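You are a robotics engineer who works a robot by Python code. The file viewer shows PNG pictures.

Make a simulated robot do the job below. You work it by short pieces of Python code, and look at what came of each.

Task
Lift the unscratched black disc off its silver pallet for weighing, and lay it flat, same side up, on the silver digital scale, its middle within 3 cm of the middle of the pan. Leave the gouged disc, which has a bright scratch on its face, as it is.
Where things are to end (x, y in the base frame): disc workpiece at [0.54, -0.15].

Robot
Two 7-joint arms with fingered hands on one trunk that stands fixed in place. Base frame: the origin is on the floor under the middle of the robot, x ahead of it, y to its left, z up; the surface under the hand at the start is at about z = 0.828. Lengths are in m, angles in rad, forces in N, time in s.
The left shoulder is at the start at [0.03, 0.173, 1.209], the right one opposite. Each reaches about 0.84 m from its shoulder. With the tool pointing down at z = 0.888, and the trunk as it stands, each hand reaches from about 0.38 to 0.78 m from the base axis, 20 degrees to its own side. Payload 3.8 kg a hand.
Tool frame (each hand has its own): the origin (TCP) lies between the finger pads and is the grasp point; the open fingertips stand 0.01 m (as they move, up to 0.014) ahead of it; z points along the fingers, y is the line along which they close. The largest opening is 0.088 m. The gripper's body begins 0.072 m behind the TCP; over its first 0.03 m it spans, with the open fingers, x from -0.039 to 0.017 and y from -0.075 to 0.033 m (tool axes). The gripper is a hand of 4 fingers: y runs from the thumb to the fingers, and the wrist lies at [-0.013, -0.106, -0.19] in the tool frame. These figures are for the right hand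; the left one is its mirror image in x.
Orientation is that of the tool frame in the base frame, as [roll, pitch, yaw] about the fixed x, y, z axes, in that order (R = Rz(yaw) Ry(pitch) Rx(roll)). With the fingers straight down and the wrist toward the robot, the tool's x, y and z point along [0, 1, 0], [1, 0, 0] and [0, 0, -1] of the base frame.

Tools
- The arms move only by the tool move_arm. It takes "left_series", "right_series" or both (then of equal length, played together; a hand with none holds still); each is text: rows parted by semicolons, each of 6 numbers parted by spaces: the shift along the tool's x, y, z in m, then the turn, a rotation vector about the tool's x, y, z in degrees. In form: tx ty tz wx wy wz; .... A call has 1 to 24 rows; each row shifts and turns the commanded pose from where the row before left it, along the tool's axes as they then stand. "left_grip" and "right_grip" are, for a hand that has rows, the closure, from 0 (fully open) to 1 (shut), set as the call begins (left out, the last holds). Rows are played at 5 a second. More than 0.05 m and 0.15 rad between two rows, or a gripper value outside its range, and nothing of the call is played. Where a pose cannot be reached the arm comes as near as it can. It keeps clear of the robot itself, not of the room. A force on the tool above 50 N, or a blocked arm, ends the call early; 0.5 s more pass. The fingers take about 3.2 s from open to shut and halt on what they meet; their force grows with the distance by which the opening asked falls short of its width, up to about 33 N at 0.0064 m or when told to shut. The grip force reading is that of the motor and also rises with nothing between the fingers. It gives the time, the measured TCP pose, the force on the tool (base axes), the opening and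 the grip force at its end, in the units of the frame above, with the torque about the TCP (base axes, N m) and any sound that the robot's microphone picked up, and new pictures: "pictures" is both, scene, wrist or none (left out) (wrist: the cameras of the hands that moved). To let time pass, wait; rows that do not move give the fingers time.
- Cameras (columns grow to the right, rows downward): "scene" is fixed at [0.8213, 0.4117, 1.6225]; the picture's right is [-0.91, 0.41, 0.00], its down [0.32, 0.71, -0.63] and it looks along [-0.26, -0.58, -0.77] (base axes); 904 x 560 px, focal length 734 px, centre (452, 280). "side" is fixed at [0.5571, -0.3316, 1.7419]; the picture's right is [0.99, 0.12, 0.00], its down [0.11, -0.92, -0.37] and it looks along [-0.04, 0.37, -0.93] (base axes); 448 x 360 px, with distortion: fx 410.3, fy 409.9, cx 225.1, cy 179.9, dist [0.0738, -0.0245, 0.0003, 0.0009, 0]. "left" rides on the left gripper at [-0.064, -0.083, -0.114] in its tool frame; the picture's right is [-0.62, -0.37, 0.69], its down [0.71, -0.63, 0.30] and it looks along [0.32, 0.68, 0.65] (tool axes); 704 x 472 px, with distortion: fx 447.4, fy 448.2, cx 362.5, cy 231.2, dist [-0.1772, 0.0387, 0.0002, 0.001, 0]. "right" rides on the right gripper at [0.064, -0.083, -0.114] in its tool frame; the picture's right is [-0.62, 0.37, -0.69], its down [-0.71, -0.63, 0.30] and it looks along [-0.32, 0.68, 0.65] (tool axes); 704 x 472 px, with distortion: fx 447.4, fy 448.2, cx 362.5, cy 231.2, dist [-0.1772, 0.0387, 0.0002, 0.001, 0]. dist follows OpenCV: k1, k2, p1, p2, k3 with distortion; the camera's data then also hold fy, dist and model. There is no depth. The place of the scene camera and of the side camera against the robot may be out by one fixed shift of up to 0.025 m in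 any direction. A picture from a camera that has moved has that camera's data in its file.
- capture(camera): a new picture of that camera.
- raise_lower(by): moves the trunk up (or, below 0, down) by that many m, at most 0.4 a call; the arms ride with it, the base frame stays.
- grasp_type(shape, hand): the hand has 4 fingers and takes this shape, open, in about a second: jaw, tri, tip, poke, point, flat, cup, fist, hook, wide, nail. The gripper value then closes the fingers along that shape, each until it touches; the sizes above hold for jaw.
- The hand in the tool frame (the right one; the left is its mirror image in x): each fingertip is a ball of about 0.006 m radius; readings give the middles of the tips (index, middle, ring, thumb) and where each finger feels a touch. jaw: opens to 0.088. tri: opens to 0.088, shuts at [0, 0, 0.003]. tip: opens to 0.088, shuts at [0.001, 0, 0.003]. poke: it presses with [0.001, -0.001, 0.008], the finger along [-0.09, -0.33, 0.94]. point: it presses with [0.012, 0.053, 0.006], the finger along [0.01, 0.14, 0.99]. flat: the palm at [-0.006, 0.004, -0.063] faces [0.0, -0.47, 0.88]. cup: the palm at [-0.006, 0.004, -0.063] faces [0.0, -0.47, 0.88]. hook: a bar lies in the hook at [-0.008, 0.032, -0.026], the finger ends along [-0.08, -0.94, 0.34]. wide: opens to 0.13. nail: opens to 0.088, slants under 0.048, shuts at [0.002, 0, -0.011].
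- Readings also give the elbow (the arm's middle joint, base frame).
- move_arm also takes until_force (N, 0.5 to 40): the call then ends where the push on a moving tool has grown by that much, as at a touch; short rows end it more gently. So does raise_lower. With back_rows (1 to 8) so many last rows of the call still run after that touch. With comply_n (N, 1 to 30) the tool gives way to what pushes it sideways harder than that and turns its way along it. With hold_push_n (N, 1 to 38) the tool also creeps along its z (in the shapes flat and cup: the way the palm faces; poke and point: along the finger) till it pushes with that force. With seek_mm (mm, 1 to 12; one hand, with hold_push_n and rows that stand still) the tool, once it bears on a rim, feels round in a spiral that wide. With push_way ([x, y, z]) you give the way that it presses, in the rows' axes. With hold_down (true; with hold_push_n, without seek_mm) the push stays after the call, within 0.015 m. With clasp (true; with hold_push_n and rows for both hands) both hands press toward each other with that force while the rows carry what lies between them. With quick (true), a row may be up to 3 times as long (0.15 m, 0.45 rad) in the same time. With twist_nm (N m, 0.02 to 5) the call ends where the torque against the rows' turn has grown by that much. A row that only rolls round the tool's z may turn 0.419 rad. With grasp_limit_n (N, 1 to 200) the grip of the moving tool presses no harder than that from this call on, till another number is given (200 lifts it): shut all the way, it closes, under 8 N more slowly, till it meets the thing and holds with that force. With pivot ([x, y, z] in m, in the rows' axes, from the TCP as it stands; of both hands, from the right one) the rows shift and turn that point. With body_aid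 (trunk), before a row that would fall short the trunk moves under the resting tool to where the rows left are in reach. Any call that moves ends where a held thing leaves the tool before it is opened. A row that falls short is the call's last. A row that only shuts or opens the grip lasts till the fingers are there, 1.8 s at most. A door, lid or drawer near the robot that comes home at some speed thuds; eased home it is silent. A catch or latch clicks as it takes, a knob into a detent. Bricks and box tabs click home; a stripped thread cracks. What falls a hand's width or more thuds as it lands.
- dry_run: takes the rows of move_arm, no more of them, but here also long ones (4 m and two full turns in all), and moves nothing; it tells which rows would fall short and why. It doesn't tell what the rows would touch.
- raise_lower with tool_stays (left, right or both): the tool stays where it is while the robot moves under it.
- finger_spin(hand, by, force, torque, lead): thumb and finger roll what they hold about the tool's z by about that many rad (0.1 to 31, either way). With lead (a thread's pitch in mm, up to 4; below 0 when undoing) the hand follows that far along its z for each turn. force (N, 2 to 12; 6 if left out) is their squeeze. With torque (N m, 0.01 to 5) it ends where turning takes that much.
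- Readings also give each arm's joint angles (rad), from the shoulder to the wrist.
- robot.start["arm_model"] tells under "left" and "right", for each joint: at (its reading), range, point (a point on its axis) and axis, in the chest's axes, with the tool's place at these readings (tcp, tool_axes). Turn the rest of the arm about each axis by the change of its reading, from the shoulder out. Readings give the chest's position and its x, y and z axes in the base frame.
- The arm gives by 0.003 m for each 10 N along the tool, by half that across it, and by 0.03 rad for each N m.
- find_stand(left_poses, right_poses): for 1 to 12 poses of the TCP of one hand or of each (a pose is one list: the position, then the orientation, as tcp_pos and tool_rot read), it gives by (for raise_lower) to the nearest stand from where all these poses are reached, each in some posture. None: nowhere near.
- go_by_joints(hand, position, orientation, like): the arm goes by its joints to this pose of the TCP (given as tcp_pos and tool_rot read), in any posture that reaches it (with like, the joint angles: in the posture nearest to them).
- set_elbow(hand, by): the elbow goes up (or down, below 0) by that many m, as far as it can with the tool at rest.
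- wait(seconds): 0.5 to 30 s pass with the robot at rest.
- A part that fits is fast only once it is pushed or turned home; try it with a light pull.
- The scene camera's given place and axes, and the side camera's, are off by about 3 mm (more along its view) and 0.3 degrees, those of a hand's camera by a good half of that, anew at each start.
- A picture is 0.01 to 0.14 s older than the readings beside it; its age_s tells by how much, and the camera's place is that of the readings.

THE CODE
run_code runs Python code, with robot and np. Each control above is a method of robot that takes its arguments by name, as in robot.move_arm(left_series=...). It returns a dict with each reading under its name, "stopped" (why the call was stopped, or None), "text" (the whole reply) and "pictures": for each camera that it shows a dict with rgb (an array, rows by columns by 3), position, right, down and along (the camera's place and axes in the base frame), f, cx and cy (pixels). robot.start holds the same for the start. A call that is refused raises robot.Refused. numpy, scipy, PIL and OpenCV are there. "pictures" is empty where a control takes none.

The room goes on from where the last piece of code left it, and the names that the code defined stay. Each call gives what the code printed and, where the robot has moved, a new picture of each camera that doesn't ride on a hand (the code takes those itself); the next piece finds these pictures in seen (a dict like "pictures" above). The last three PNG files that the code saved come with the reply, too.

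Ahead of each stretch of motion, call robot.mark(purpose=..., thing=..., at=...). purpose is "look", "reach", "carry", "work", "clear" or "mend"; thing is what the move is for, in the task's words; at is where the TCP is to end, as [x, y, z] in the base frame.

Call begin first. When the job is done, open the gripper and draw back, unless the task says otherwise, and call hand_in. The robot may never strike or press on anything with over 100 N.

Request:
begin()

```text
The code runs in /workdir/runs/start0.
time: 0.0
left_tcp_pos: [0.5482, 0.2308, 1.0743]
left_tool_rot: [3.141, 0.001, 1.572]
left_force: [0.4, -0.5, 0.4]
left_moment: [-0.04, -0.02, -0.01]
left_finger_gap: 0.0877
left_grip_force: 0.1
left_shape: jaw
left_fingertips: [[-0.0046, 0.0494, 0.0024], [0.0098, 0.0504, 0.0028], [0.0231, 0.0498, 0.0003], [0.0001, -0.0497, 0.0012]]
left_joint angles: [-0.199, 0.522, -0.394, 1.89, -0.454, 0.082, 0.246]
left_elbow: [0.2182, 0.2435, 1.4646]
right_tcp_pos: [0.5239, -0.2799, 1.1117]
right_tool_rot: [-3.141, 0.0, 1.571]
right_force: [0.6, -0.1, 0.2]
right_moment: [0.0, 0.0, -0.01]
right_finger_gap: 0.0874
right_grip_force: 0.1
right_shape: jaw
right_fingertips: [[0.005, 0.048, 0.0024], [-0.0091, 0.0499, 0.0037], [-0.0233, 0.0502, 0.0], [0.0003, -0.0505, 0.0011]]
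right_joint angles: [-0.026, 0.363, -0.279, 1.911, -0.29, 0.18, -0.051]
right_elbow: [0.1747, -0.2773, 1.4799]
trunk travel left (down, up): [-0.216, 0.374]
chest position: [0.0014, 0.0014, 1.2096]
chest axes: [[1.0, 0.0, -0.0003], [0.0, 1.0, 0.0], [0.0003, 0.0, 1.0]]
at 0 s; pictures: scene, side
```

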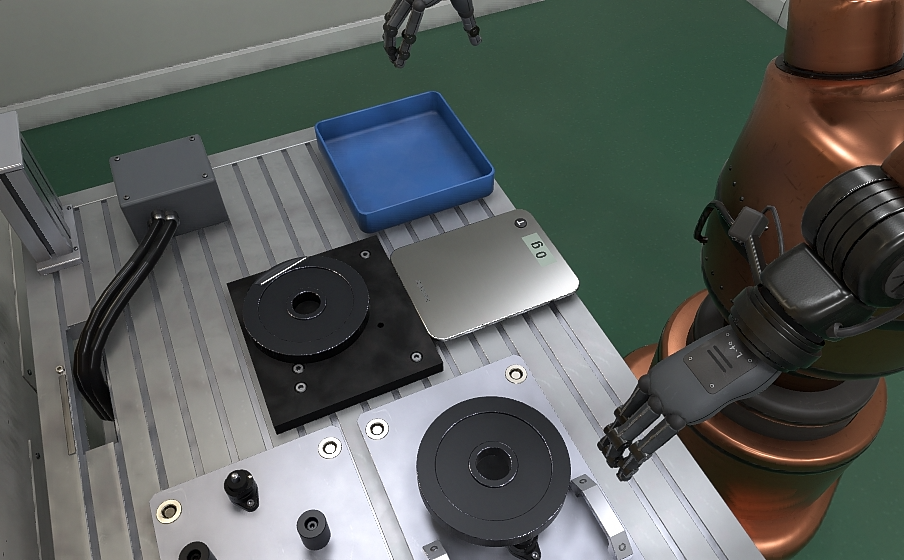

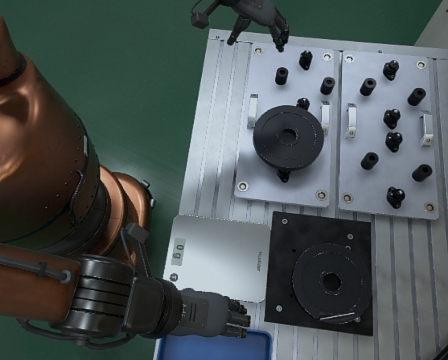

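```python
from PIL import Image
import cv2, json
print(robot.start.keys())
P={}
for c in ['scene','side','left','right']:
    r=robot.capture(camera=c)
    p=r['pictures'][c]; P[c]=p
    print(c,{k:v for k,v in p.items() if k!='rgb'})
Image.fromarray(P['scene']['rgb'][300:560,340:680]).resize((1360,1040),Image.LANCZOS).save('a.png')
Image.fromarray(P['side']['rgb'][30:330,150:448]).resize((1192,1200),Image.LANCZOS).save('b.png')
Image.fromarray(np.vstack([P['left']['rgb'],P['right']['rgb']])).save('c.png')
print(robot.start['arm_model'])
```

```text
dict_keys(['stopped', 'text', 'time', 'left_tcp_pos', 'left_tool_rot', 'left_force', 'left_moment', 'left_finger_gap', 'left_grip_force', 'left_shape', 'left_fingertips', 'left_joint angles', 'left_elbow', 'right_tcp_pos', 'right_tool_rot', 'right_force', 'right_moment', 'right_finger_gap', 'right_grip_force', 'right_shape', 'right_fingertips', 'right_joint angles', 'right_elbow', 'trunk travel left (down, up)', 'chest position', 'chest axes', 'pictures', 'arm_model'])
scene {'position': array([0.8213, 0.4117, 1.6225]), 'right': array([-0.9106,  0.4133,  0.    ]), 'down': array([ 0.3201,  0.7051, -0.6327]), 'along': array([-0.2615, -0.5762, -0.7744]), 'f': 734.1, 'cx': 452.0, 'cy': 280.0, 'age_s': 0.049}
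side {'position': array([ 0.5571, -0.3316,  1.7419]), 'right': array([0.9926, 0.1211, 0.    ]), 'down': array([ 0.1125, -0.9221, -0.3703]), 'along': array([-0.0449,  0.3676, -0.9289]), 'f': 410.3, 'cx': 225.1, 'cy': 179.9, 'fy': 409.9, 'dist': array([ 0.0738, -0.0245,  0.0003,  0.0009,  0.    ]), 'model': 'radial', 'age_s': 0.03}
left {'position': array([0.4647, 0.165 , 1.1902]), 'right': array([-0.3689, -0.6209, -0.6918]), 'down': array([-0.6303,  0.714 , -0.3046]), 'along': array([ 0.683 ,  0.3237, -0.6548]), 'f': 447.4, 'cx': 362.5, 'cy': 231.2, 'fy': 448.2, 'dist': array([-0.1772,  0.0387,  0.0002,  0.001 ,  0.    ]), 'model': 'radial', 'age_s': 0.022}
right {'position': array([ 0.4397, -0.216 ,  1.227 ]), 'right': array([ 0.3686, -0.6198,  0.6928]), 'down': array([-0.6295, -0.7148, -0.3046]), 'along': array([ 0.684 , -0.3239, -0.6536]), 'f': 447.4, 'cx': 362.5, 'cy': 231.2, 'fy': 448.2, 'dist': array([-0.1772,  0.0387,  0.0002,  0.001 ,  0.    ]), 'model': 'radial', 'age_s': 0.046}
{'left': {'at': [-0.19967, 0.52273, -0.39392, 1.88949, -0.45448, 0.08255, 0.24539], 'range': [[-2.25147, 2.25147], [-1.46608, 2.05949], [-2.56563, 2.56563], [0.03491, 2.56563], [-2.86234, 2.86234], [-2.00713, 2.00713], [-3.00197, 3.00197]], 'point': [[0.0297, 0.1192, -0.1483], [0.0296, 0.1735, 0.0003], [0.077, 0.1932, 0.0823], [0.2179, 0.2409, 0.2557], [0.3071, 0.2464, 0.2074], [0.4415, 0.2424, 0.0561], [0.4837, 0.2424, 0.0003]], 'axis': [[-0.0003, 0.3429, 0.9394], [0.1984, 0.9207, -0.336], [-0.4891, -0.2041, -0.848], [-0.1428, 0.9779, -0.153], [-0.6639, 0.02, 0.7475], [0.1939, 0.9701, 0.1463], [-0.6022, -0.0001, 0.7984]], 'slides': [False, False, False, False, False, False, False], 'tcp': [0.5475, 0.2298, -0.1336], 'tool_axes': [[-0.0001, 1.0, 0.0], [1.0, 0.0001, 0.0004], [0.0004, 0.0, -1.0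]]}, 'right': {'at': [-0.02618, 0.36338, -0.27995, 1.91166, -0.29025, 0.17925, -0.05114], 'range': [[-2.25147, 2.25147], [-1.46608, 2.05949], [-2.56563, 2.56563], [0.03491, 2.56563], [-2.86234, 2.86234], [-2.00713, 2.00713], [-3.00197, 3.00197]], 'point': [[0.0297, -0.1192, -0.1483], [0.0296, -0.1734, 0.0003], [0.064, -0.2036, 0.0855], [0.1762, -0.2782, 0.27], [0.2688, -0.2909, 0.23], [0.4175, -0.2928, 0.0927], [0.4596, -0.2928, 0.0368]], 'axis': [[0.0003, 0.3429, -0.9394], [-0.0263, 0.9391, 0.3428], [0.355, -0.3117, 0.8814], [0.2329, 0.9425, 0.2396], [0.7347, -0.0091, -0.6784], [0.0408, 0.9987, 0.0308], [0.6021, 0.0, -0.7984]], 'slides': [False, False, False, False, False, False, False], 'tcp': [0.5235, -0.2802, -0.097], 'tool_axes': [[0.0, 1.0, 0.0], [1.0, 0.0, 0.0004], [0.0004, 0.0, -1.0]]}}
at 0 s; pictures: a.png, b.png, c.png
```

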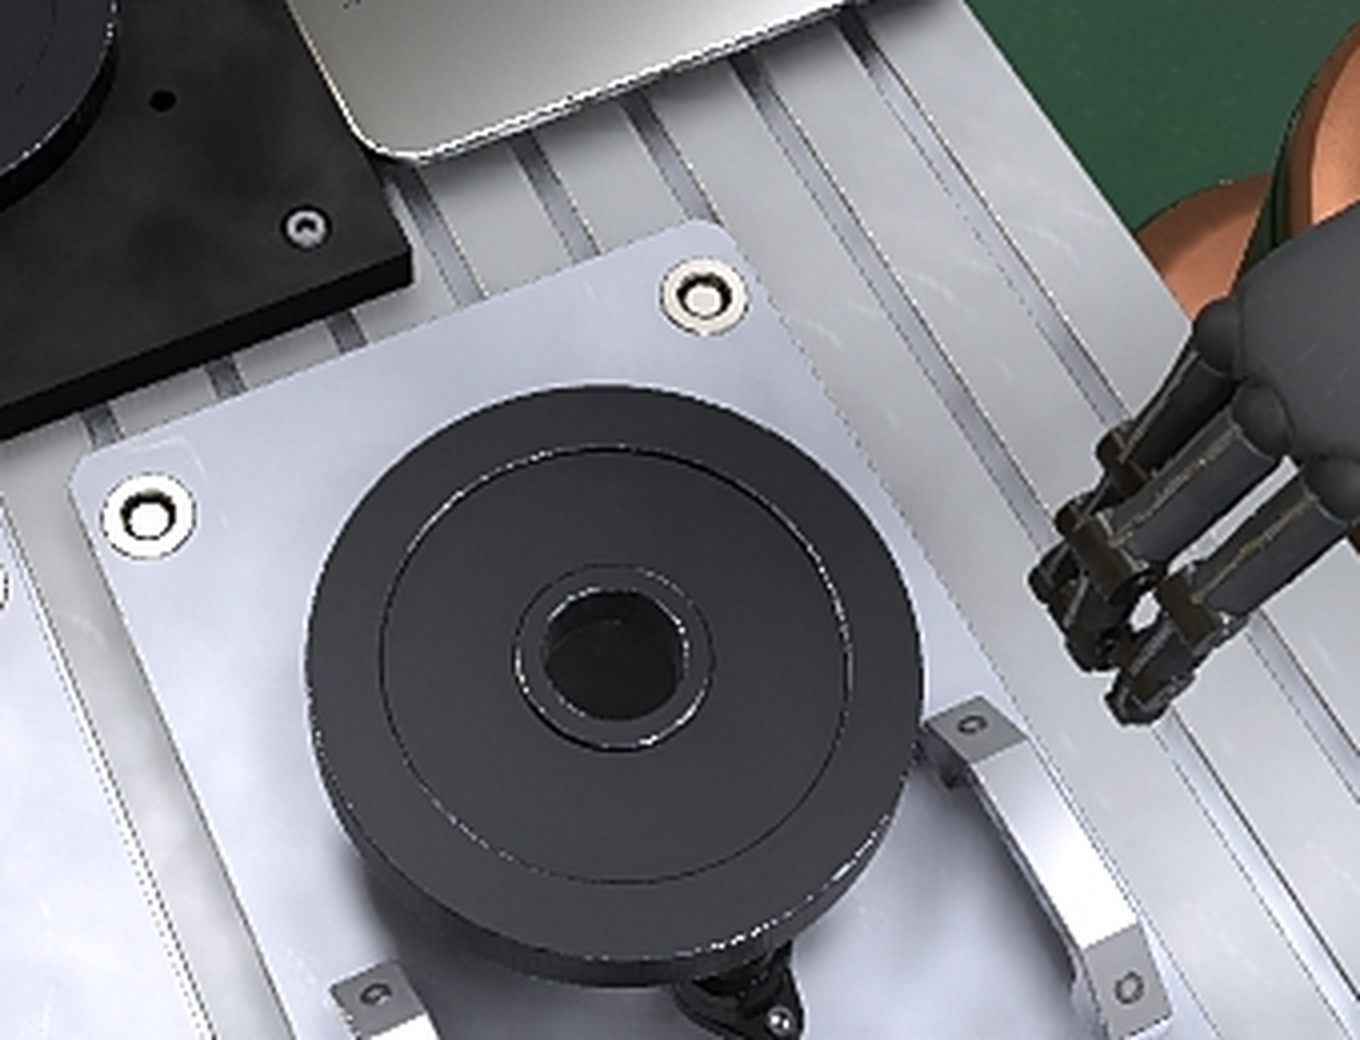

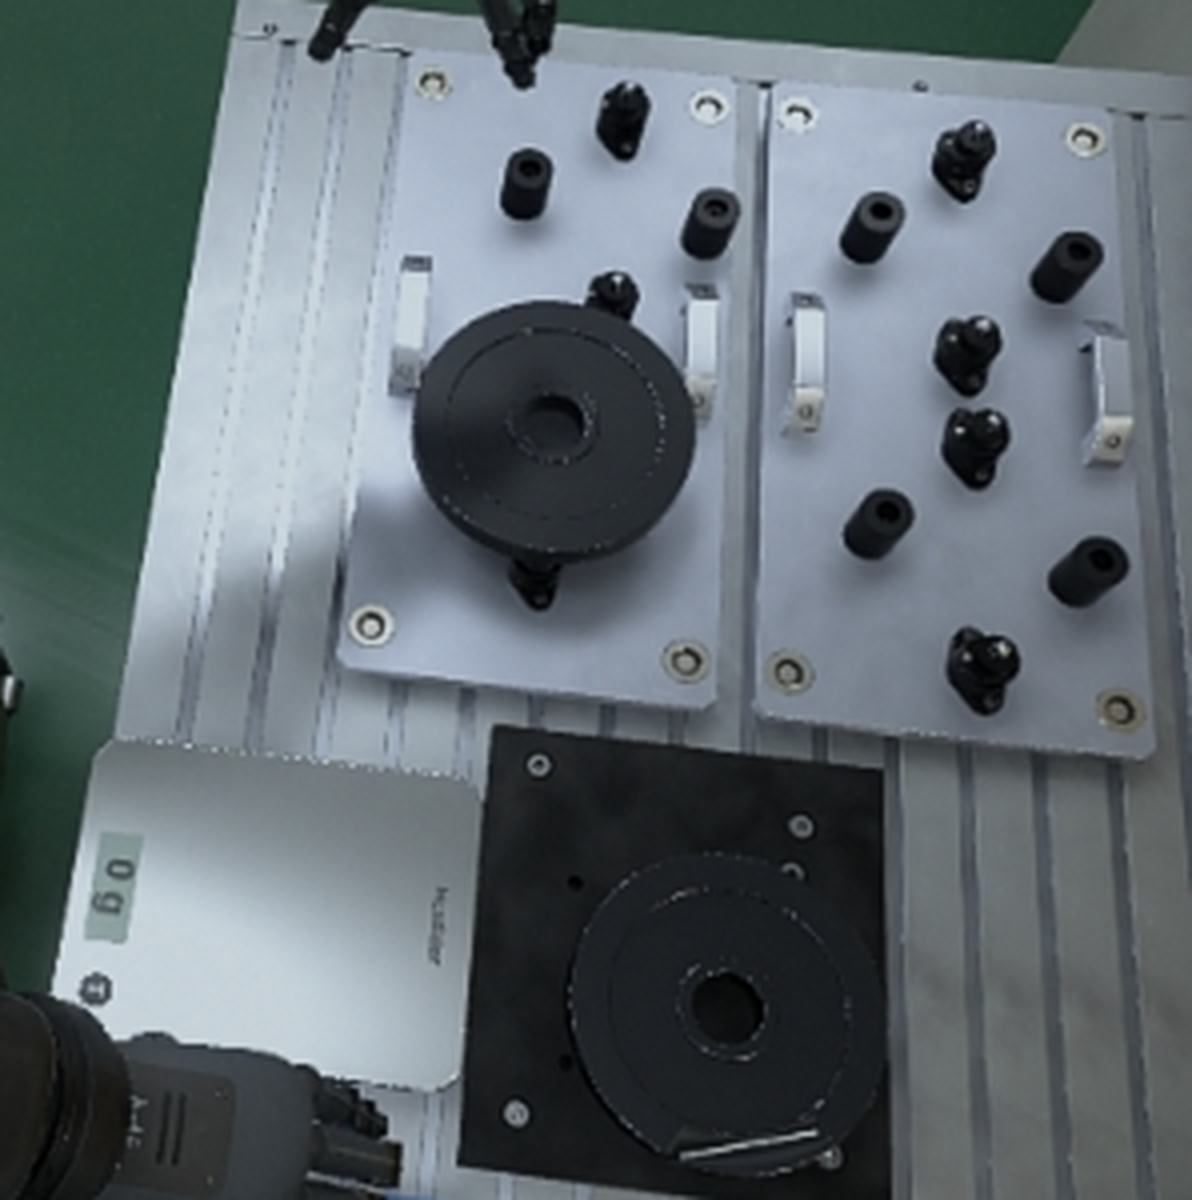

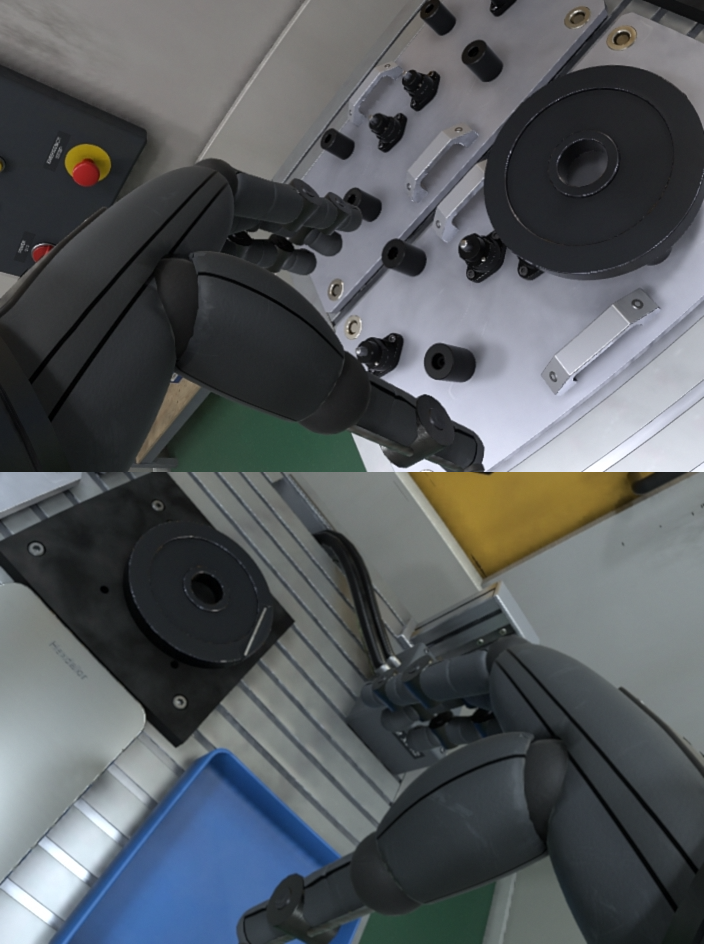

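```python
def K(p): return np.array([[p['f'],0,p['cx']],[0,p.get('fy',p['f']),p['cy']],[0,0,1.]])
def Rm(p): return np.array([p['right'],p['down'],p['along']])
def ray(p,u,v):
    d=np.array(p.get('dist',np.zeros(5)),float)
    n=cv2.undistortPointsIter(np.array([[[u,v]]],float),K(p),d,None,None,(3,100,1e-10))[0,0]
    r=Rm(p).T@np.array([n[0],n[1],1]); return np.array(p['position']),r/np.linalg.norm(r)
def proj(p,X):
    X=np.atleast_2d(X); c=(X-p['position'])@Rm(p).T
    d=np.array(p.get('dist',np.zeros(5)),float)
    return cv2.projectPoints(c.reshape(-1,1,3),np.zeros(3),np.zeros(3),K(p),d)[0][:,0]
def onz(p,u,v,z):
    o,r=ray(p,u,v); return o+r*(z-o[2])/r[2]
def tri(obs):
    A=np.zeros((3,3));b=np.zeros(3);rs=[]
    for p,u,v in obs:
        o,r=ray(p,u,v);M=np.eye(3)-np.outer(r,r);A+=M;b+=M@o;rs.append((o,M))
    X=np.linalg.solve(A,b);return X,[round(float(np.linalg.norm(M@(X-o))),4) for o,M in rs]
np.set_printoptions(precision=4,suppress=True)
sc,si,L,Rr=P['scene'],P['side'],P['left'],P['right']
print('disc',tri([(sc,493.5,463.5),(si,288,136),(L,584,163)]))
print('disc',tri([(sc,493.5,463.5),(si,288,136)]))
print('bush1',tri([(sc,377,429),(si,321,195),(L,622,38)]))
print('bush2',tri([(sc,516,374),(si,242.5,186)]))
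print('bush3',tri([(sc,330,448),(si,347,198),(L,578,18)]))
print('disc2',tri([(sc,306.5,303),(si,331.5,282),(Rr,206,116)]))
print('screw',tri([(sc,416.5,356.5),(si,284.5,221),(Rr,36,77)]))
print('screw',tri([(sc,365,254.5),(si,279,308),(Rr,180,230)]))
Image.fromarray(L['rgb'][0:330,400:704]).resize((1216,1320),Image.LANCZOS).point(lambda x:255*(x/255)**0.6).save('a.png')
Image.fromarray(Rr['rgb'][0:300,0:330]).resize((1320,1200),Image.LANCZOS).point(lambda x:255*(x/255)**0.6).save('b.png')
Image.fromarray(sc['rgb'][180:450,210:610]).resize((1600,1080),Image.LANCZOS).point(lambda x:255*(x/255)**0.7).save('c.png')
```

```text
disc (array([0.6434, 0.1262, 0.9036]), [0.0046, 0.0032, 0.0056])
disc (array([0.6445, 0.123 , 0.9088]), [0.0016, 0.0016])
bush1 (array([0.7345, 0.011 , 0.8504]), [0.0053, 0.0025, 0.0057])
bush2 (array([0.5546, 0.0089, 0.8574]), [0.0016, 0.0016])
bush3 (array([0.7924, 0.0109, 0.8497]), [0.0055, 0.0033, 0.0058])
disc2 (array([ 0.7548, -0.1828,  0.8736]), [0.0041, 0.0055, 0.0083])
screw (array([ 0.6531, -0.0615,  0.8569]), [0.0026, 0.0048, 0.0066])
screw (array([ 0.6541, -0.2458,  0.8553]), [0.0037, 0.0051, 0.0075])
at 0 s; pictures: a.png, b.png, c.png
```

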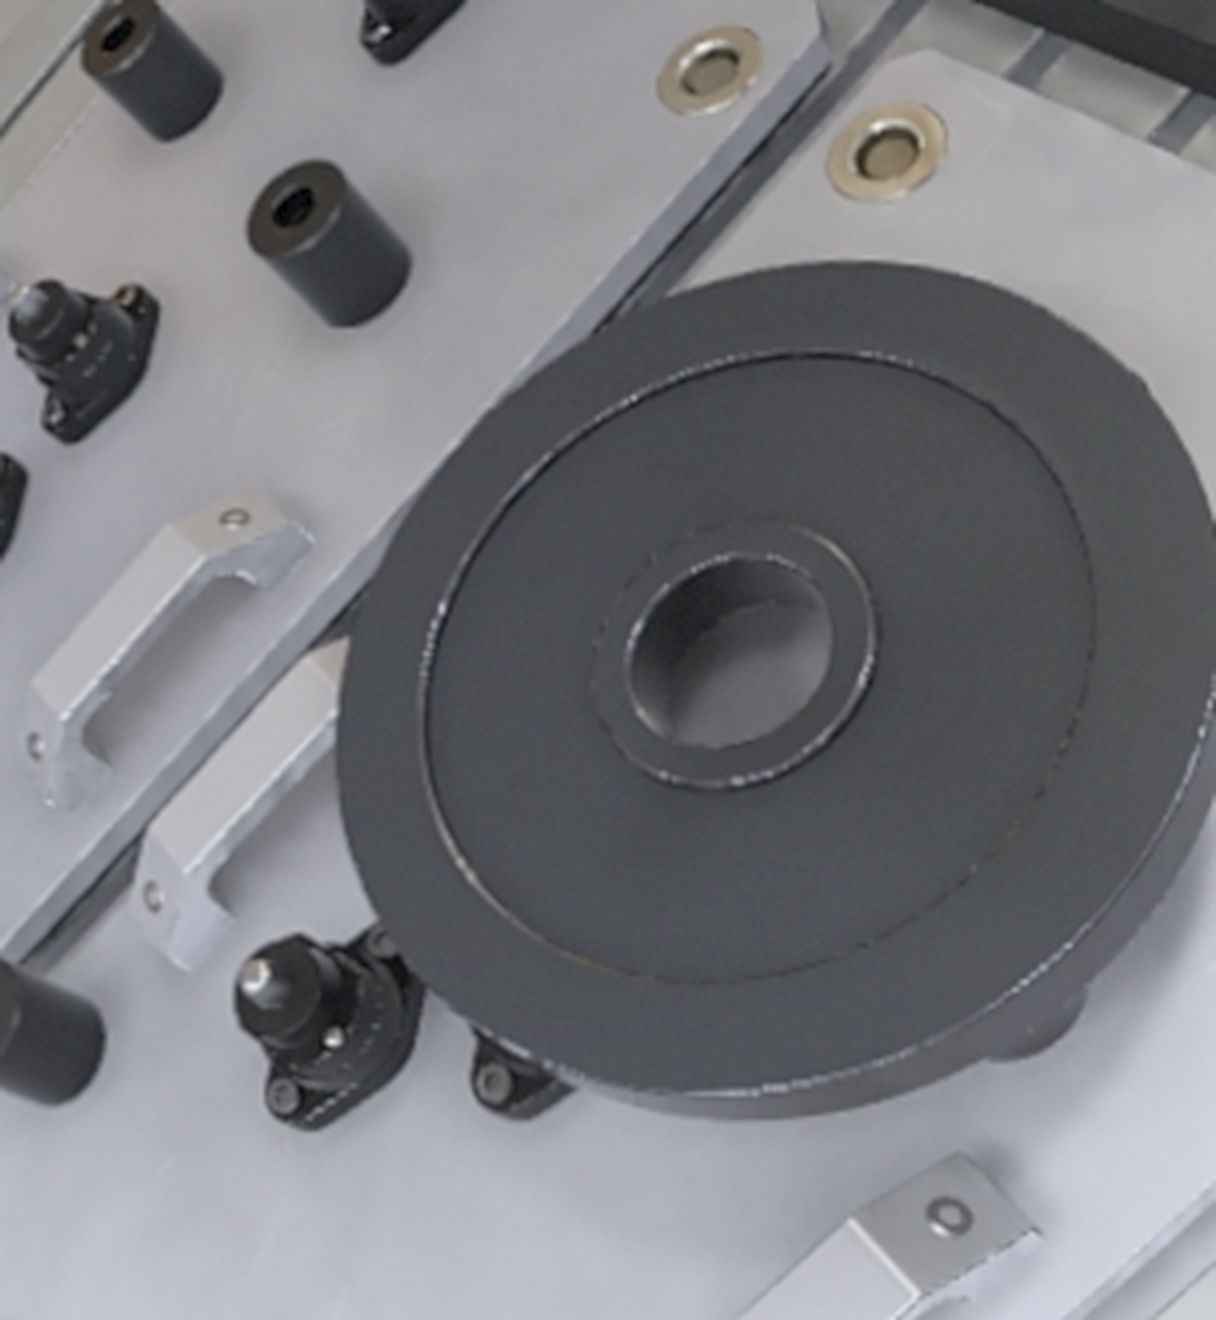

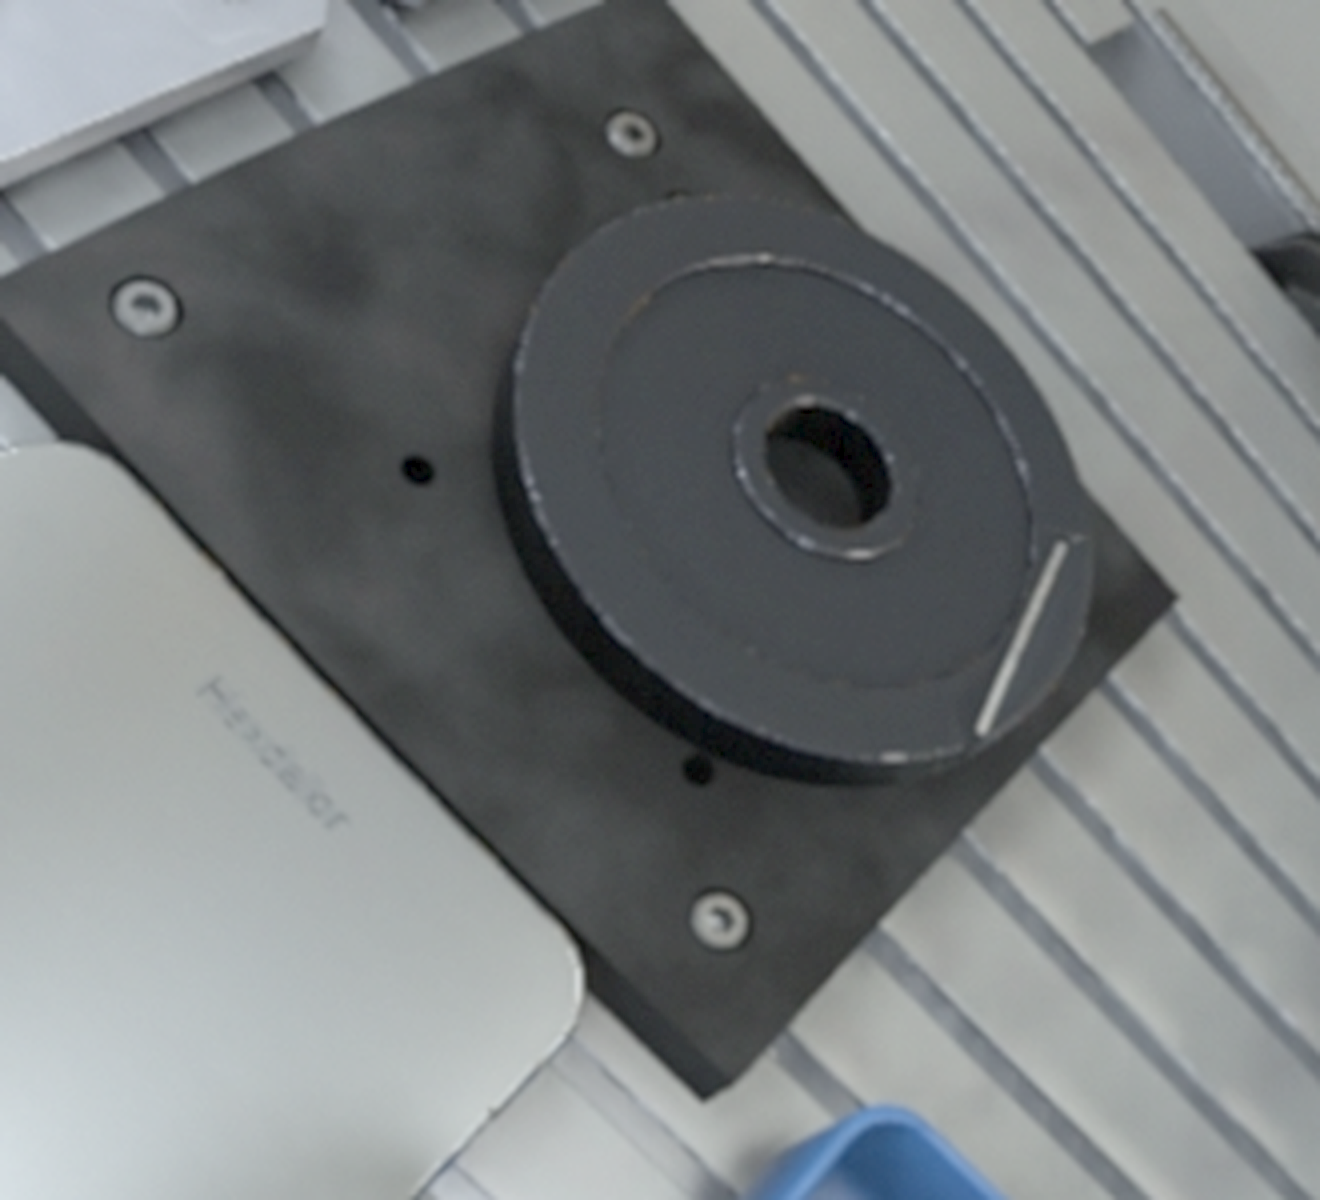

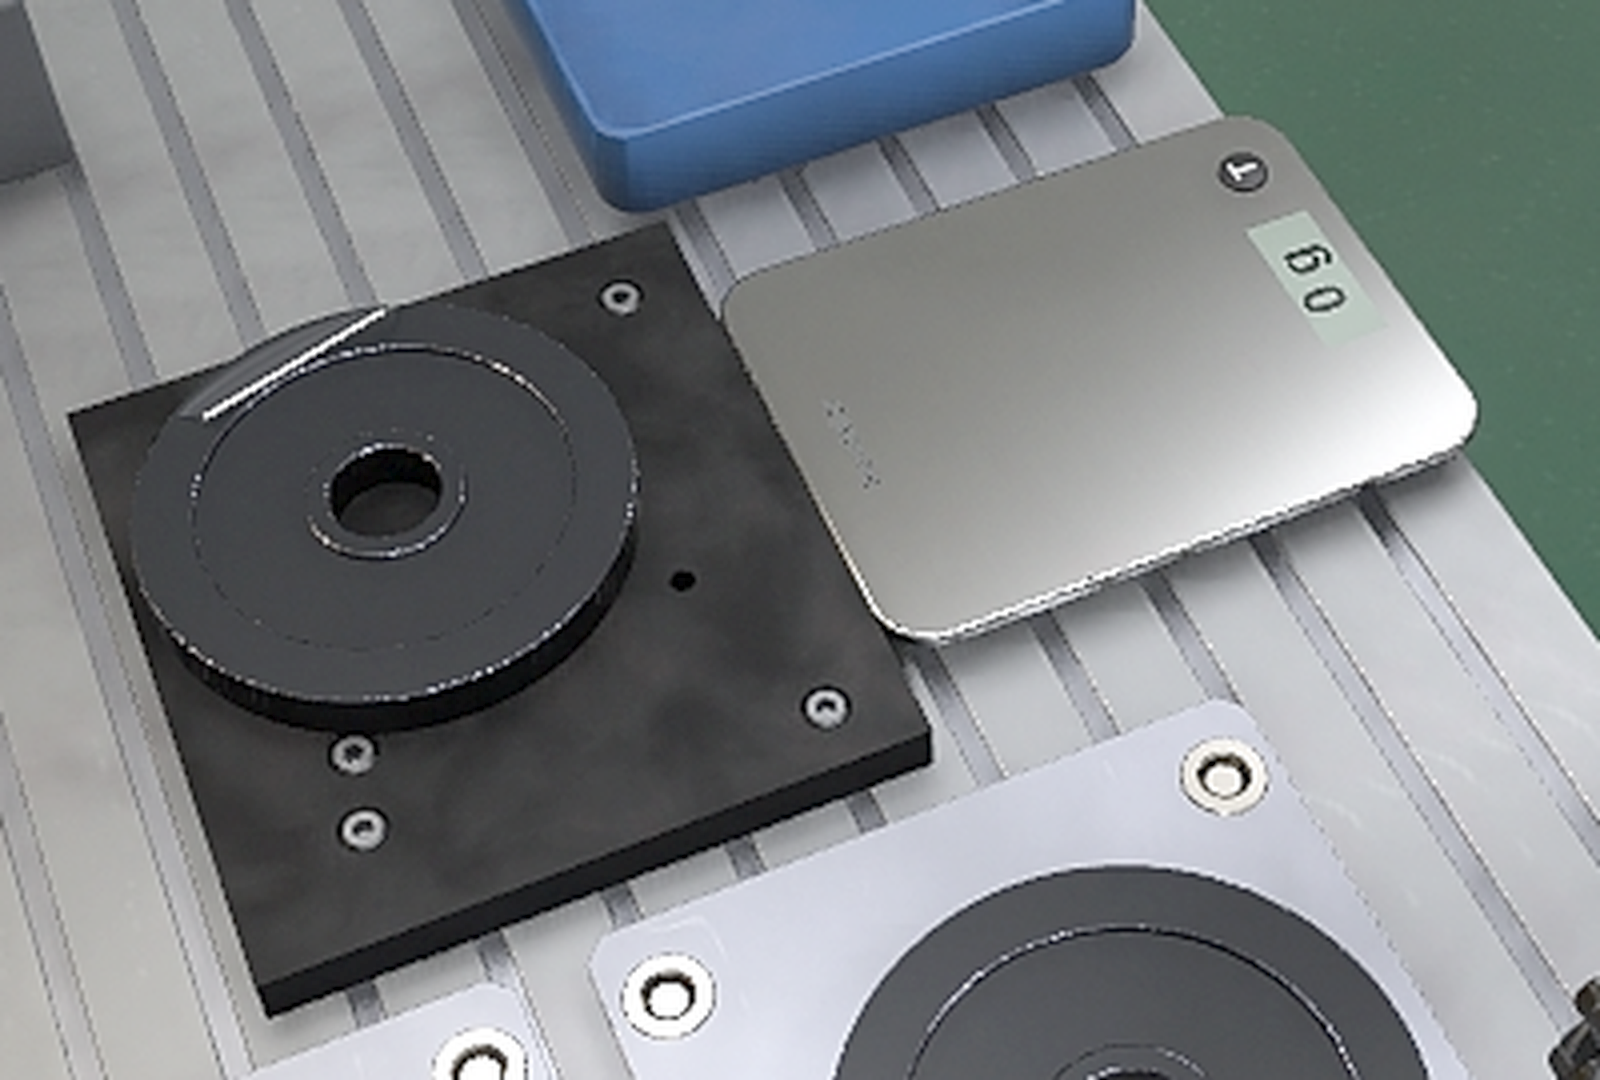

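```python
from scipy.optimize import least_squares
from scipy.spatial.transform import Rotation as Rot
F={'bush1':{'left':(621.75,37.75),'scene':(377.1,429),'side':(321.25,195.25)},
'bush3':{'left':(577.25,17.5),'scene':(330.3,448),'side':(347,198.25)},
'bush2':{'scene':(516,374.2),'side':(242.75,186.25)},
'bore':{'left':(582.5,162.75),'scene':(493.5,463.3),'side':(288.2,135.5)},
'post1':{'left':(473.5,51.5),'scene':(313,523),'side':(371.5,157.75)},
'post2':{'left':(429.75,9.5),'side':(425.25,169)},
'h1':{'left':(637.25,304),'scene':(583,481),'side':(251.25,122.75)},
'h2':{'left':(553.5,375.5),'scene':(622,547),'side':(254.25,95.75)},
'post3':{'left':(437.5,361),'side':(282.7,72)},
'post4':{'left':(392,255),'side':(329,82)},
'pin':{'left':(464,243.5),'side':(304,100.5)},
'sA':{'right':(36.5,76.5),'scene':(416.25,356.5),'side':(284.5,221.25)},
'sB':{'right':(180,230),'scene':(365.25,254.25),'side':(279,308.25)},
'sC':{'right':(158,33.25),'scene':(300.75,387.25),'side':(350.25,236.5)},
'hole':{'right':(104.5,117.5),'scene':(380.5,325),'side':(293.75,250.5)},
'bore2':{'right':(207,116),'scene':(306.5,303),'side':(331.75,282)},
'T':{'scene':(520.75,223),'side':(173.75,277.5)},
}
names=list(F); cams=['scene','side','left','right']
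X0=np.array([tri([(P[c],*uv) for c,uv in F[n].items()])[0] for n in names])
def adj(p,dt,dr):
    q=dict(p);R=Rot.from_rotvec(dr).as_matrix()
    q['position']=p['position']+dt
    for k in['right','down','along']:q[k]=R@p[k]
    return q
def unpack(x,same):
    Q={}
    for i,c in enumerate(cams):
        s=np.zeros(3)
        if i<2: s=x[24:27] if (same or i==0) else x[27:30]
        Q[c]=adj(P[c],x[6*i:6*i+3]+s,x[6*i+3:6*i+6])
    return Q,x[30:].reshape(-1,3)
def res(x,same):
    Q,X=unpack(x,same);r=[]
    for n,Xn in zip(names,X):
        for c,uv in F[n].items(): r+=list((proj(Q[c],Xn)[0]-uv)/0.5)
    for i in range(4):
        k=1 if i<2 else .55
        r+=list(x[6*i:6*i+3]/(.0025*k))+list(x[6*i+3:6*i+6]/(np.radians(.25)*k))
    r+=list(x[24:30]/0.015)
    return np.array(r)
for same in [False,True]:
    s=least_squares(res,np.r_[np.zeros(30),X0.ravel()],args=(same,))
    Q,X=unpack(s.x,same);print(same,s.cost,s.x[:30].reshape(-1,6))
    for n,x in zip(names,X):print(n,x)
for h in['left','right']:
    R=Rot.from_euler('xyz',robot.start[h+'_tool_rot']).as_matrix()
    T=np.array(robot.start[h+'_fingertips'])@R.T+robot.start[h+'_tcp_pos']
    for c in['scene','side']: print(h,c,proj(Q[c],T).round(1).tolist())
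```

```text
False 6.494705703137831 [[-0.      0.0002 -0.0002 -0.0008 -0.0009 -0.0005]
 [-0.0001  0.0002 -0.0002  0.0021  0.0018 -0.0028]
 [-0.0007  0.0001  0.     -0.0001  0.0005  0.0009]
 [ 0.0007 -0.0003  0.0001 -0.0001 -0.0008 -0.0008]
 [-0.0013  0.008  -0.0087 -0.0037  0.007  -0.0079]]
bush1 [0.7325 0.0164 0.8483]
bush3 [0.7896 0.0168 0.8485]
bush2 [0.5523 0.0173 0.8484]
bore [0.6423 0.1319 0.9012]
post1 [0.8331 0.1069 0.8838]
post2 [0.949  0.0917 0.8822]
h1 [0.5552 0.1756 0.8662]
h2 [0.5558 0.2525 0.8656]
post3 [0.6191 0.3187 0.8812]
post4 [0.7342 0.304  0.88  ]
pin [0.6757 0.2386 0.8903]
sA [ 0.6532 -0.0555  0.8502]
sB [ 0.6527 -0.2407  0.8498]
sC [ 0.7965 -0.0725  0.8502]
hole [ 0.6766 -0.1189  0.8502]
bore2 [ 0.754  -0.1774  0.869 ]
T [ 0.4283 -0.2054  0.8485]
True 6.267631970493501 [[ 0.0003  0.0002 -0.0003 -0.0009 -0.0017 -0.0002]
 [-0.0004  0.0001  0.0001  0.0022  0.0024 -0.0025]
 [-0.0007 -0.     -0.     -0.0002  0.0005  0.0009]
 [ 0.0007 -0.      0.0001  0.0001 -0.0008 -0.0007]
 [-0.003   0.0076 -0.0092  0.      0.     -0.    ]]
bush1 [0.732  0.0164 0.8488]
bush3 [0.789  0.0168 0.849 ]
bush2 [0.5522 0.0173 0.8488]
bore [0.6419 0.1317 0.9016]
post1 [0.8325 0.1068 0.8843]
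post2 [0.9481 0.0916 0.8827]
h1 [0.555  0.1754 0.8666]
h2 [0.5556 0.2521 0.8661]
post3 [0.6188 0.3183 0.8816]
post4 [0.7337 0.3035 0.8804]
pin [0.6754 0.2383 0.8907]
sA [ 0.6529 -0.0553  0.8507]
sB [ 0.6525 -0.2404  0.8503]
sC [ 0.796  -0.0724  0.8507]
hole [ 0.6763 -0.1187  0.8507]
bore2 [ 0.7535 -0.1771  0.8695]
T [ 0.4284 -0.205   0.8489]
left scene [[604.9, 448.9], [613.5, 464.8], [624.0, 477.7], [710.2, 407.4]]
left side [[281.1, 50.0], [282.1, 44.3], [282.5, 38.0], [231.4, 43.1]]
right scene [[399.3, 65.6], [393.4, 60.5], [388.5, 51.5], [473.9, 42.4]]
right side [[242.6, 311.0], [242.9, 321.6], [242.2, 332.2], [174.5, 305.9]]
at 0 s; pictures: none, as the robot has not moved
```

```python
sc,si,L,Rr=Q['scene'],Q['side'],Q['left'],Q['right']
def cfit(pts):
    pts=np.array(pts)[:,:2]
    s=least_squares(lambda x:np.linalg.norm(pts-x[:2],axis=1)-x[2],[*pts.mean(0),.05]);return s.x,np.abs(s.fun).max()
def cp(p,pts,ox,oy,z,k=4): return [onz(p,ox+u/k,oy+v/k,z) for u,v in pts]
for z in[0.899,0.901,0.903]:
    print(z)
    print('L rim',cfit(cp(L,[(850,260),(660,300),(500,402),(380,570),(337,730),(380,925),(480,1025),(620,1088),(780,1088),(950,1020),(1100,905),(1200,740),(1140,378),(1000,285)],400,0,z)))
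    print('L bore',cfit(cp(L,[(628,670),(660,595),(750,556),(810,580),(832,635),(790,715),(700,748),(650,725)],400,0,z)))
    print('S rim',cfit(cp(sc,[(610,384),(306,680),(923,680),(640,960),(400,462),(830,470),(850,865),(390,868)],340,300,z)))
    print('S bore',cfit(cp(sc,[(541,655),(686,655),(612,587),(615,722)],340,300,z)))
print('scale',cp(sc,[(722,310),(745,276),(1235,115),(1285,135),(1476,400),(1455,447),(935,637),(880,610),(1243,172),(1247,230),(1310,210),(1390,322),(1325,347)],210,180,0.849))
print('scale R',cp(Rr,[(60,440),(120,465),(575,955),(565,1035)],0,0,0.849))
print('scale side',cp(si,[(110,742),(465,778),(482,800),(460,1070),(440,1090)],150,30,0.849))
def draw(p,ox,oy,w,h,k,fn,curves,pts=[]):
    im=np.array(Image.fromarray(p['rgb'][oy:oy+h,ox:ox+w]).resize((w*k,h*k),Image.LANCZOS).point(lambda x:255*(x/255)**0.6))
    for C in curves:
        for u,v in proj(p,C): cv2.circle(im,(int((u-ox)*k),int((v-oy)*k)),1,(255,0,0),-1)
    for C in pts:
        for u,v in proj(p,C): cv2.circle(im,(int((u-ox)*k),int((v-oy)*k)),4,(0,255,0),-1)
    Image.fromarray(im).save(fn)
def circ(c,r,z,n=90):
    a=np.linspace(0,2*np.pi,n);return np.c_[c[0]+r*np.cos(a),c[1]+r*np.sin(a),np.full(n,z)]
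c=(0.642,0.1317)
cv=[circ(c,.0775,.901),circ(c,.0775,.882),circ(c,.018,.901),circ(c,.018,.882)]
draw(L,400,0,304,330,4,'a.png',cv);draw(sc,340,300,340,260,4,'b.png',cv)
print('pal2',[onz(si,150+u/4,30+v/4,z) for u,v,z in[(886,511,.882),(1101,556,.882),(998,648,.891),(992,420,.891),(984,325,.891),(978,130,.891),(880,212,.882),(1078,251,.882)]])
```

```text
0.899
L rim (array([0.644 , 0.1312, 0.0804]), np.float64(0.0012227661361743358))
L bore (array([0.644 , 0.1317, 0.0186]), np.float64(0.00038100957496994825))
S rim (array([0.6415, 0.1304, 0.0803]), np.float64(0.0007894182176394621))
S bore (array([0.6416, 0.1303, 0.0189]), np.float64(1.3262562412470758e-05))
0.901
L rim (array([0.6428, 0.1315, 0.0798]), np.float64(0.0012143678964901955))
L bore (array([0.6428, 0.132 , 0.0185]), np.float64(0.00037839271365419647))
S rim (array([0.642 , 0.1312, 0.0801]), np.float64(0.0007872068128794013))
S bore (array([0.6421, 0.1311, 0.0188]), np.float64(1.3225409867204801e-05))
0.903
L rim (array([0.6416, 0.1317, 0.0793]), np.float64(0.0012059696564290373))
L bore (array([0.6415, 0.1322, 0.0183]), np.float64(0.00037577585232119806))
S rim (array([0.6425, 0.1321, 0.0799]), np.float64(0.0007849954082789073))
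S bore (array([0.6426, 0.1319, 0.0188]), np.float64(1.3188257317511831e-05))
scale [array([ 0.6225, -0.2214,  0.849 ]), array([ 0.6095, -0.2327,  0.849 ]), array([ 0.4177, -0.2315,  0.849 ]), array([ 0.406, -0.215,  0.849]), array([ 0.4067, -0.0789,  0.849 ]), array([ 0.4233, -0.0644,  0.849 ]), array([ 0.6113, -0.0662,  0.849 ]), array([ 0.6229, -0.0829,  0.849 ]), array([ 0.4285, -0.2049,  0.849 ]), array([ 0.4404, -0.1794,  0.849 ]), array([ 0.4156, -0.1786,  0.849 ]), array([ 0.4158, -0.1211,  0.849 ]), array([ 0.4415, -0.1204,  0.849 ])]
scale R [array([ 0.6176, -0.071 ,  0.849 ]), array([ 0.6238, -0.0821,  0.849 ]), array([ 0.6213, -0.2232,  0.849 ]), array([ 0.6063, -0.2338,  0.849 ])]
scale side [array([ 0.414 , -0.0698,  0.849 ]), array([ 0.6131, -0.0671,  0.849 ]), array([ 0.6234, -0.0784,  0.849 ]), array([ 0.6227, -0.2226,  0.849 ]), array([ 0.6133, -0.2337,  0.849 ])]
pal2 [array([0.8334, 0.1076, 0.882 ]), array([0.9491, 0.0933, 0.882 ]), array([0.8882, 0.0278, 0.891 ]), array([0.8897, 0.1674, 0.891 ]), array([0.887 , 0.2299, 0.891 ]), array([0.8867, 0.3682, 0.891 ]), array([0.8311, 0.309 , 0.882 ]), array([0.9463, 0.2932, 0.882 ])]
at 0 s; pictures: a.png, b.png
```

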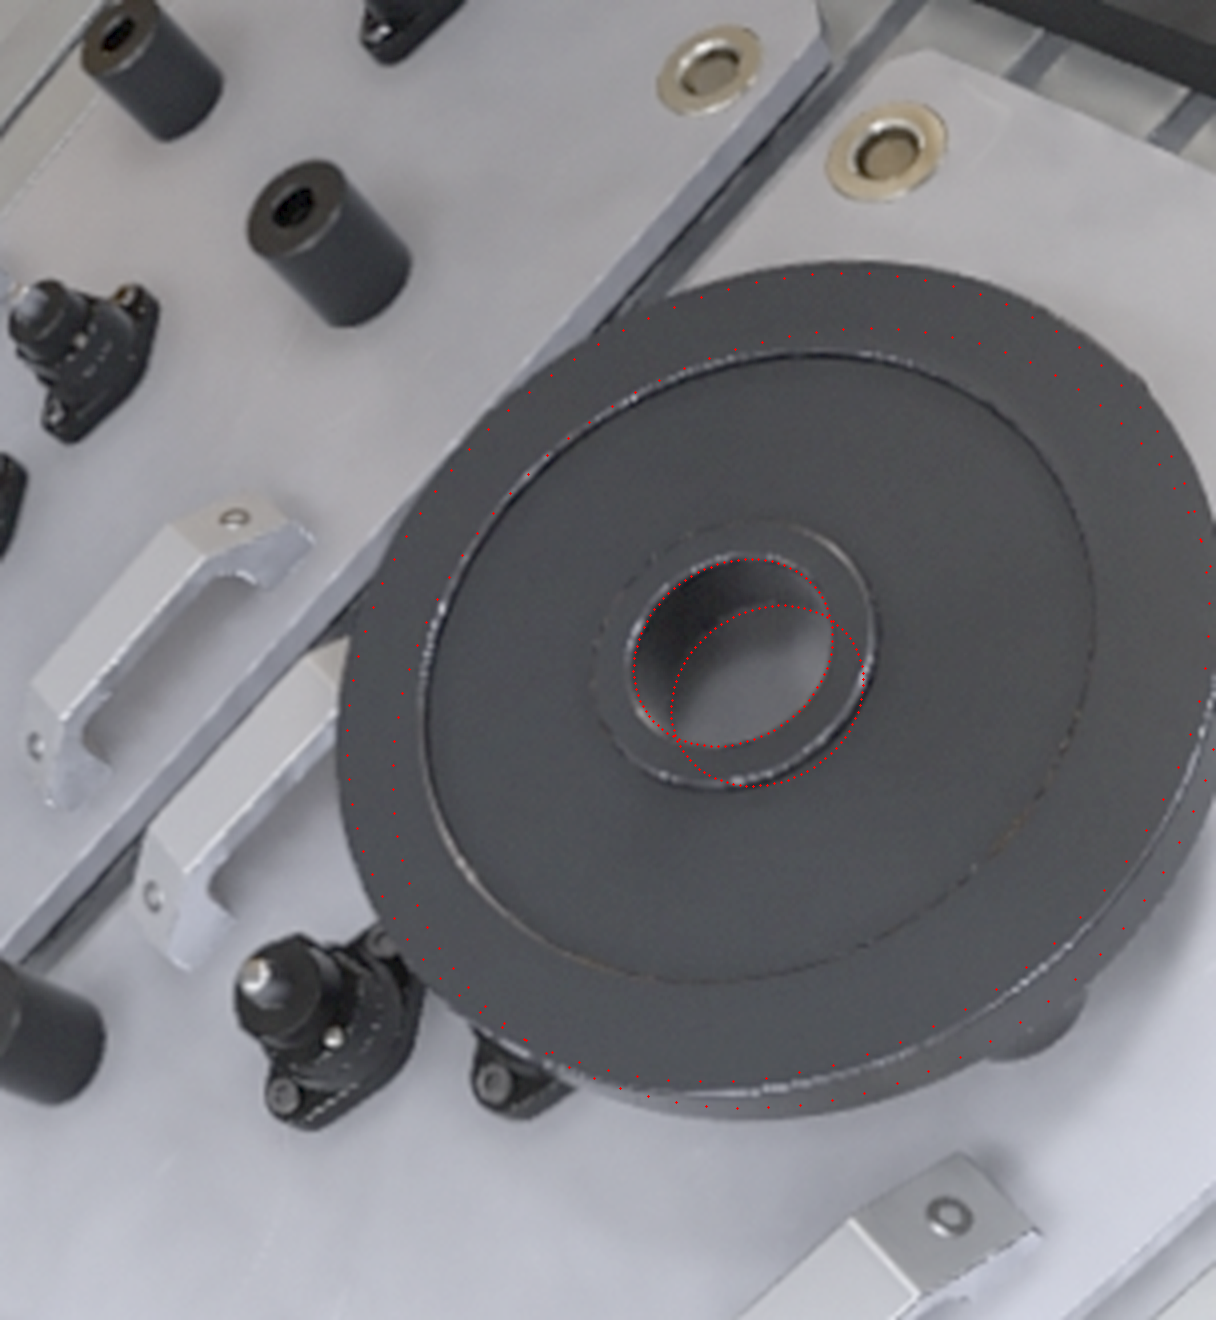

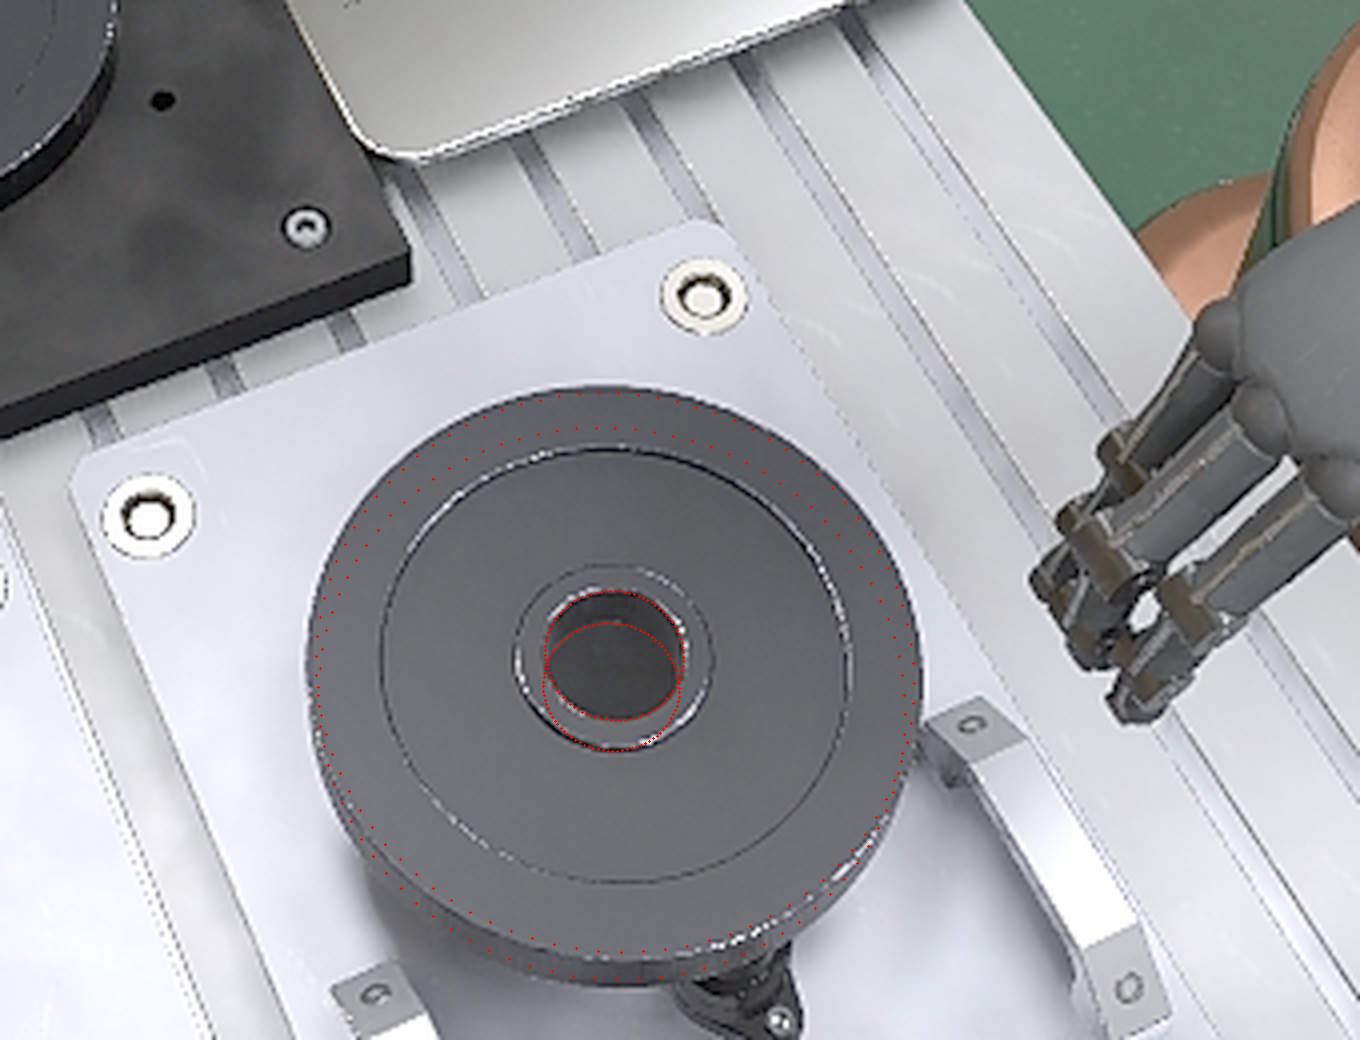

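```python
def Rdown(deg): return Rot.from_euler('xyz',[np.pi,0,np.pi/2+np.radians(deg)])
def pose(r,h='left'): return np.array(r[h+'_tcp_pos']),Rot.from_euler('xyz',r[h+'_tool_rot'])
def rows(p0,R0,poses):
    out=[]
    for p,R in poses:
        t=R0.inv().apply(p-p0);w=np.degrees((R0.inv()*R).as_rotvec())
        out.append(' '.join(f'{v:.5f}' for v in [*t,*w]));p0,R0=p,R
    return '; '.join(out)
def bez(ctrl,R0,R1,n,ease=True,rspan=(0,1)):
    ctrl=np.array(ctrl,float);ts=np.linspace(0,1,400)
    from math import comb
    m=len(ctrl)-1
    C=sum(comb(m,i)*((1-ts)**(m-i)*ts**i)[:,None]*ctrl[i] for i in range(m+1))
    s=np.r_[0,np.cumsum(np.linalg.norm(np.diff(C,axis=0),axis=1))];s/=s[-1]
    w=(R0.inv()*R1).as_rotvec();out=[]
    for k in range(1,n+1):
        u=k/n
        if ease:u=0.25*u+0.75*(3*u*u-2*u**3)
        a=np.clip((u-rspan[0])/(rspan[1]-rspan[0]),0,1)
        out.append((np.array([np.interp(u,s,C[:,j]) for j in range(3)]),R0*Rot.from_rotvec(w*a)))
    return out
D=np.array([0.6423,0.1315]);off=np.array([-0.0015,-0.0494,0])
Rg=Rdown(-10);Rp=Rdown(-35)
G=np.r_[D,0.897]-Rg.apply(off)
T=np.r_[0.538,-0.15,0.864]-Rp.apply(off)
print(G,T)
p0,R0=pose(robot.start)
pre=G+[0,0,0.035]
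app=bez([p0,[pre[0],pre[1],1.05],pre],R0,Rg,10)
print(robot.dry_run(left_series=rows(p0,R0,app+[(G,Rg),(G+[0,0,.05],Rg),(T+[0,0,.06],Rp),(T,Rp)]))['text'])
Image.fromarray(sc['rgb'][0:90,370:500]).resize((1040,720),Image.LANCZOS).point(lambda x:255*(x/255)**0.6).save('a.png')
Image.fromarray(si['rgb'][0:70,180:310]).resize((1040,560),Image.LANCZOS).point(lambda x:255*(x/255)**0.6).save('b.png')
```

```text
[0.6912 0.1244 0.897 ] [ 0.5793 -0.1771  0.864 ]
every row is in reach
left fingertips at the last pose, as now bent (base frame): [[0.616, -0.21, 0.862], [0.625, -0.199, 0.861], [0.633, -0.188, 0.864], [0.538, -0.149, 0.864]]
at 0 s; pictures: scene, side, a.png, b.png
```

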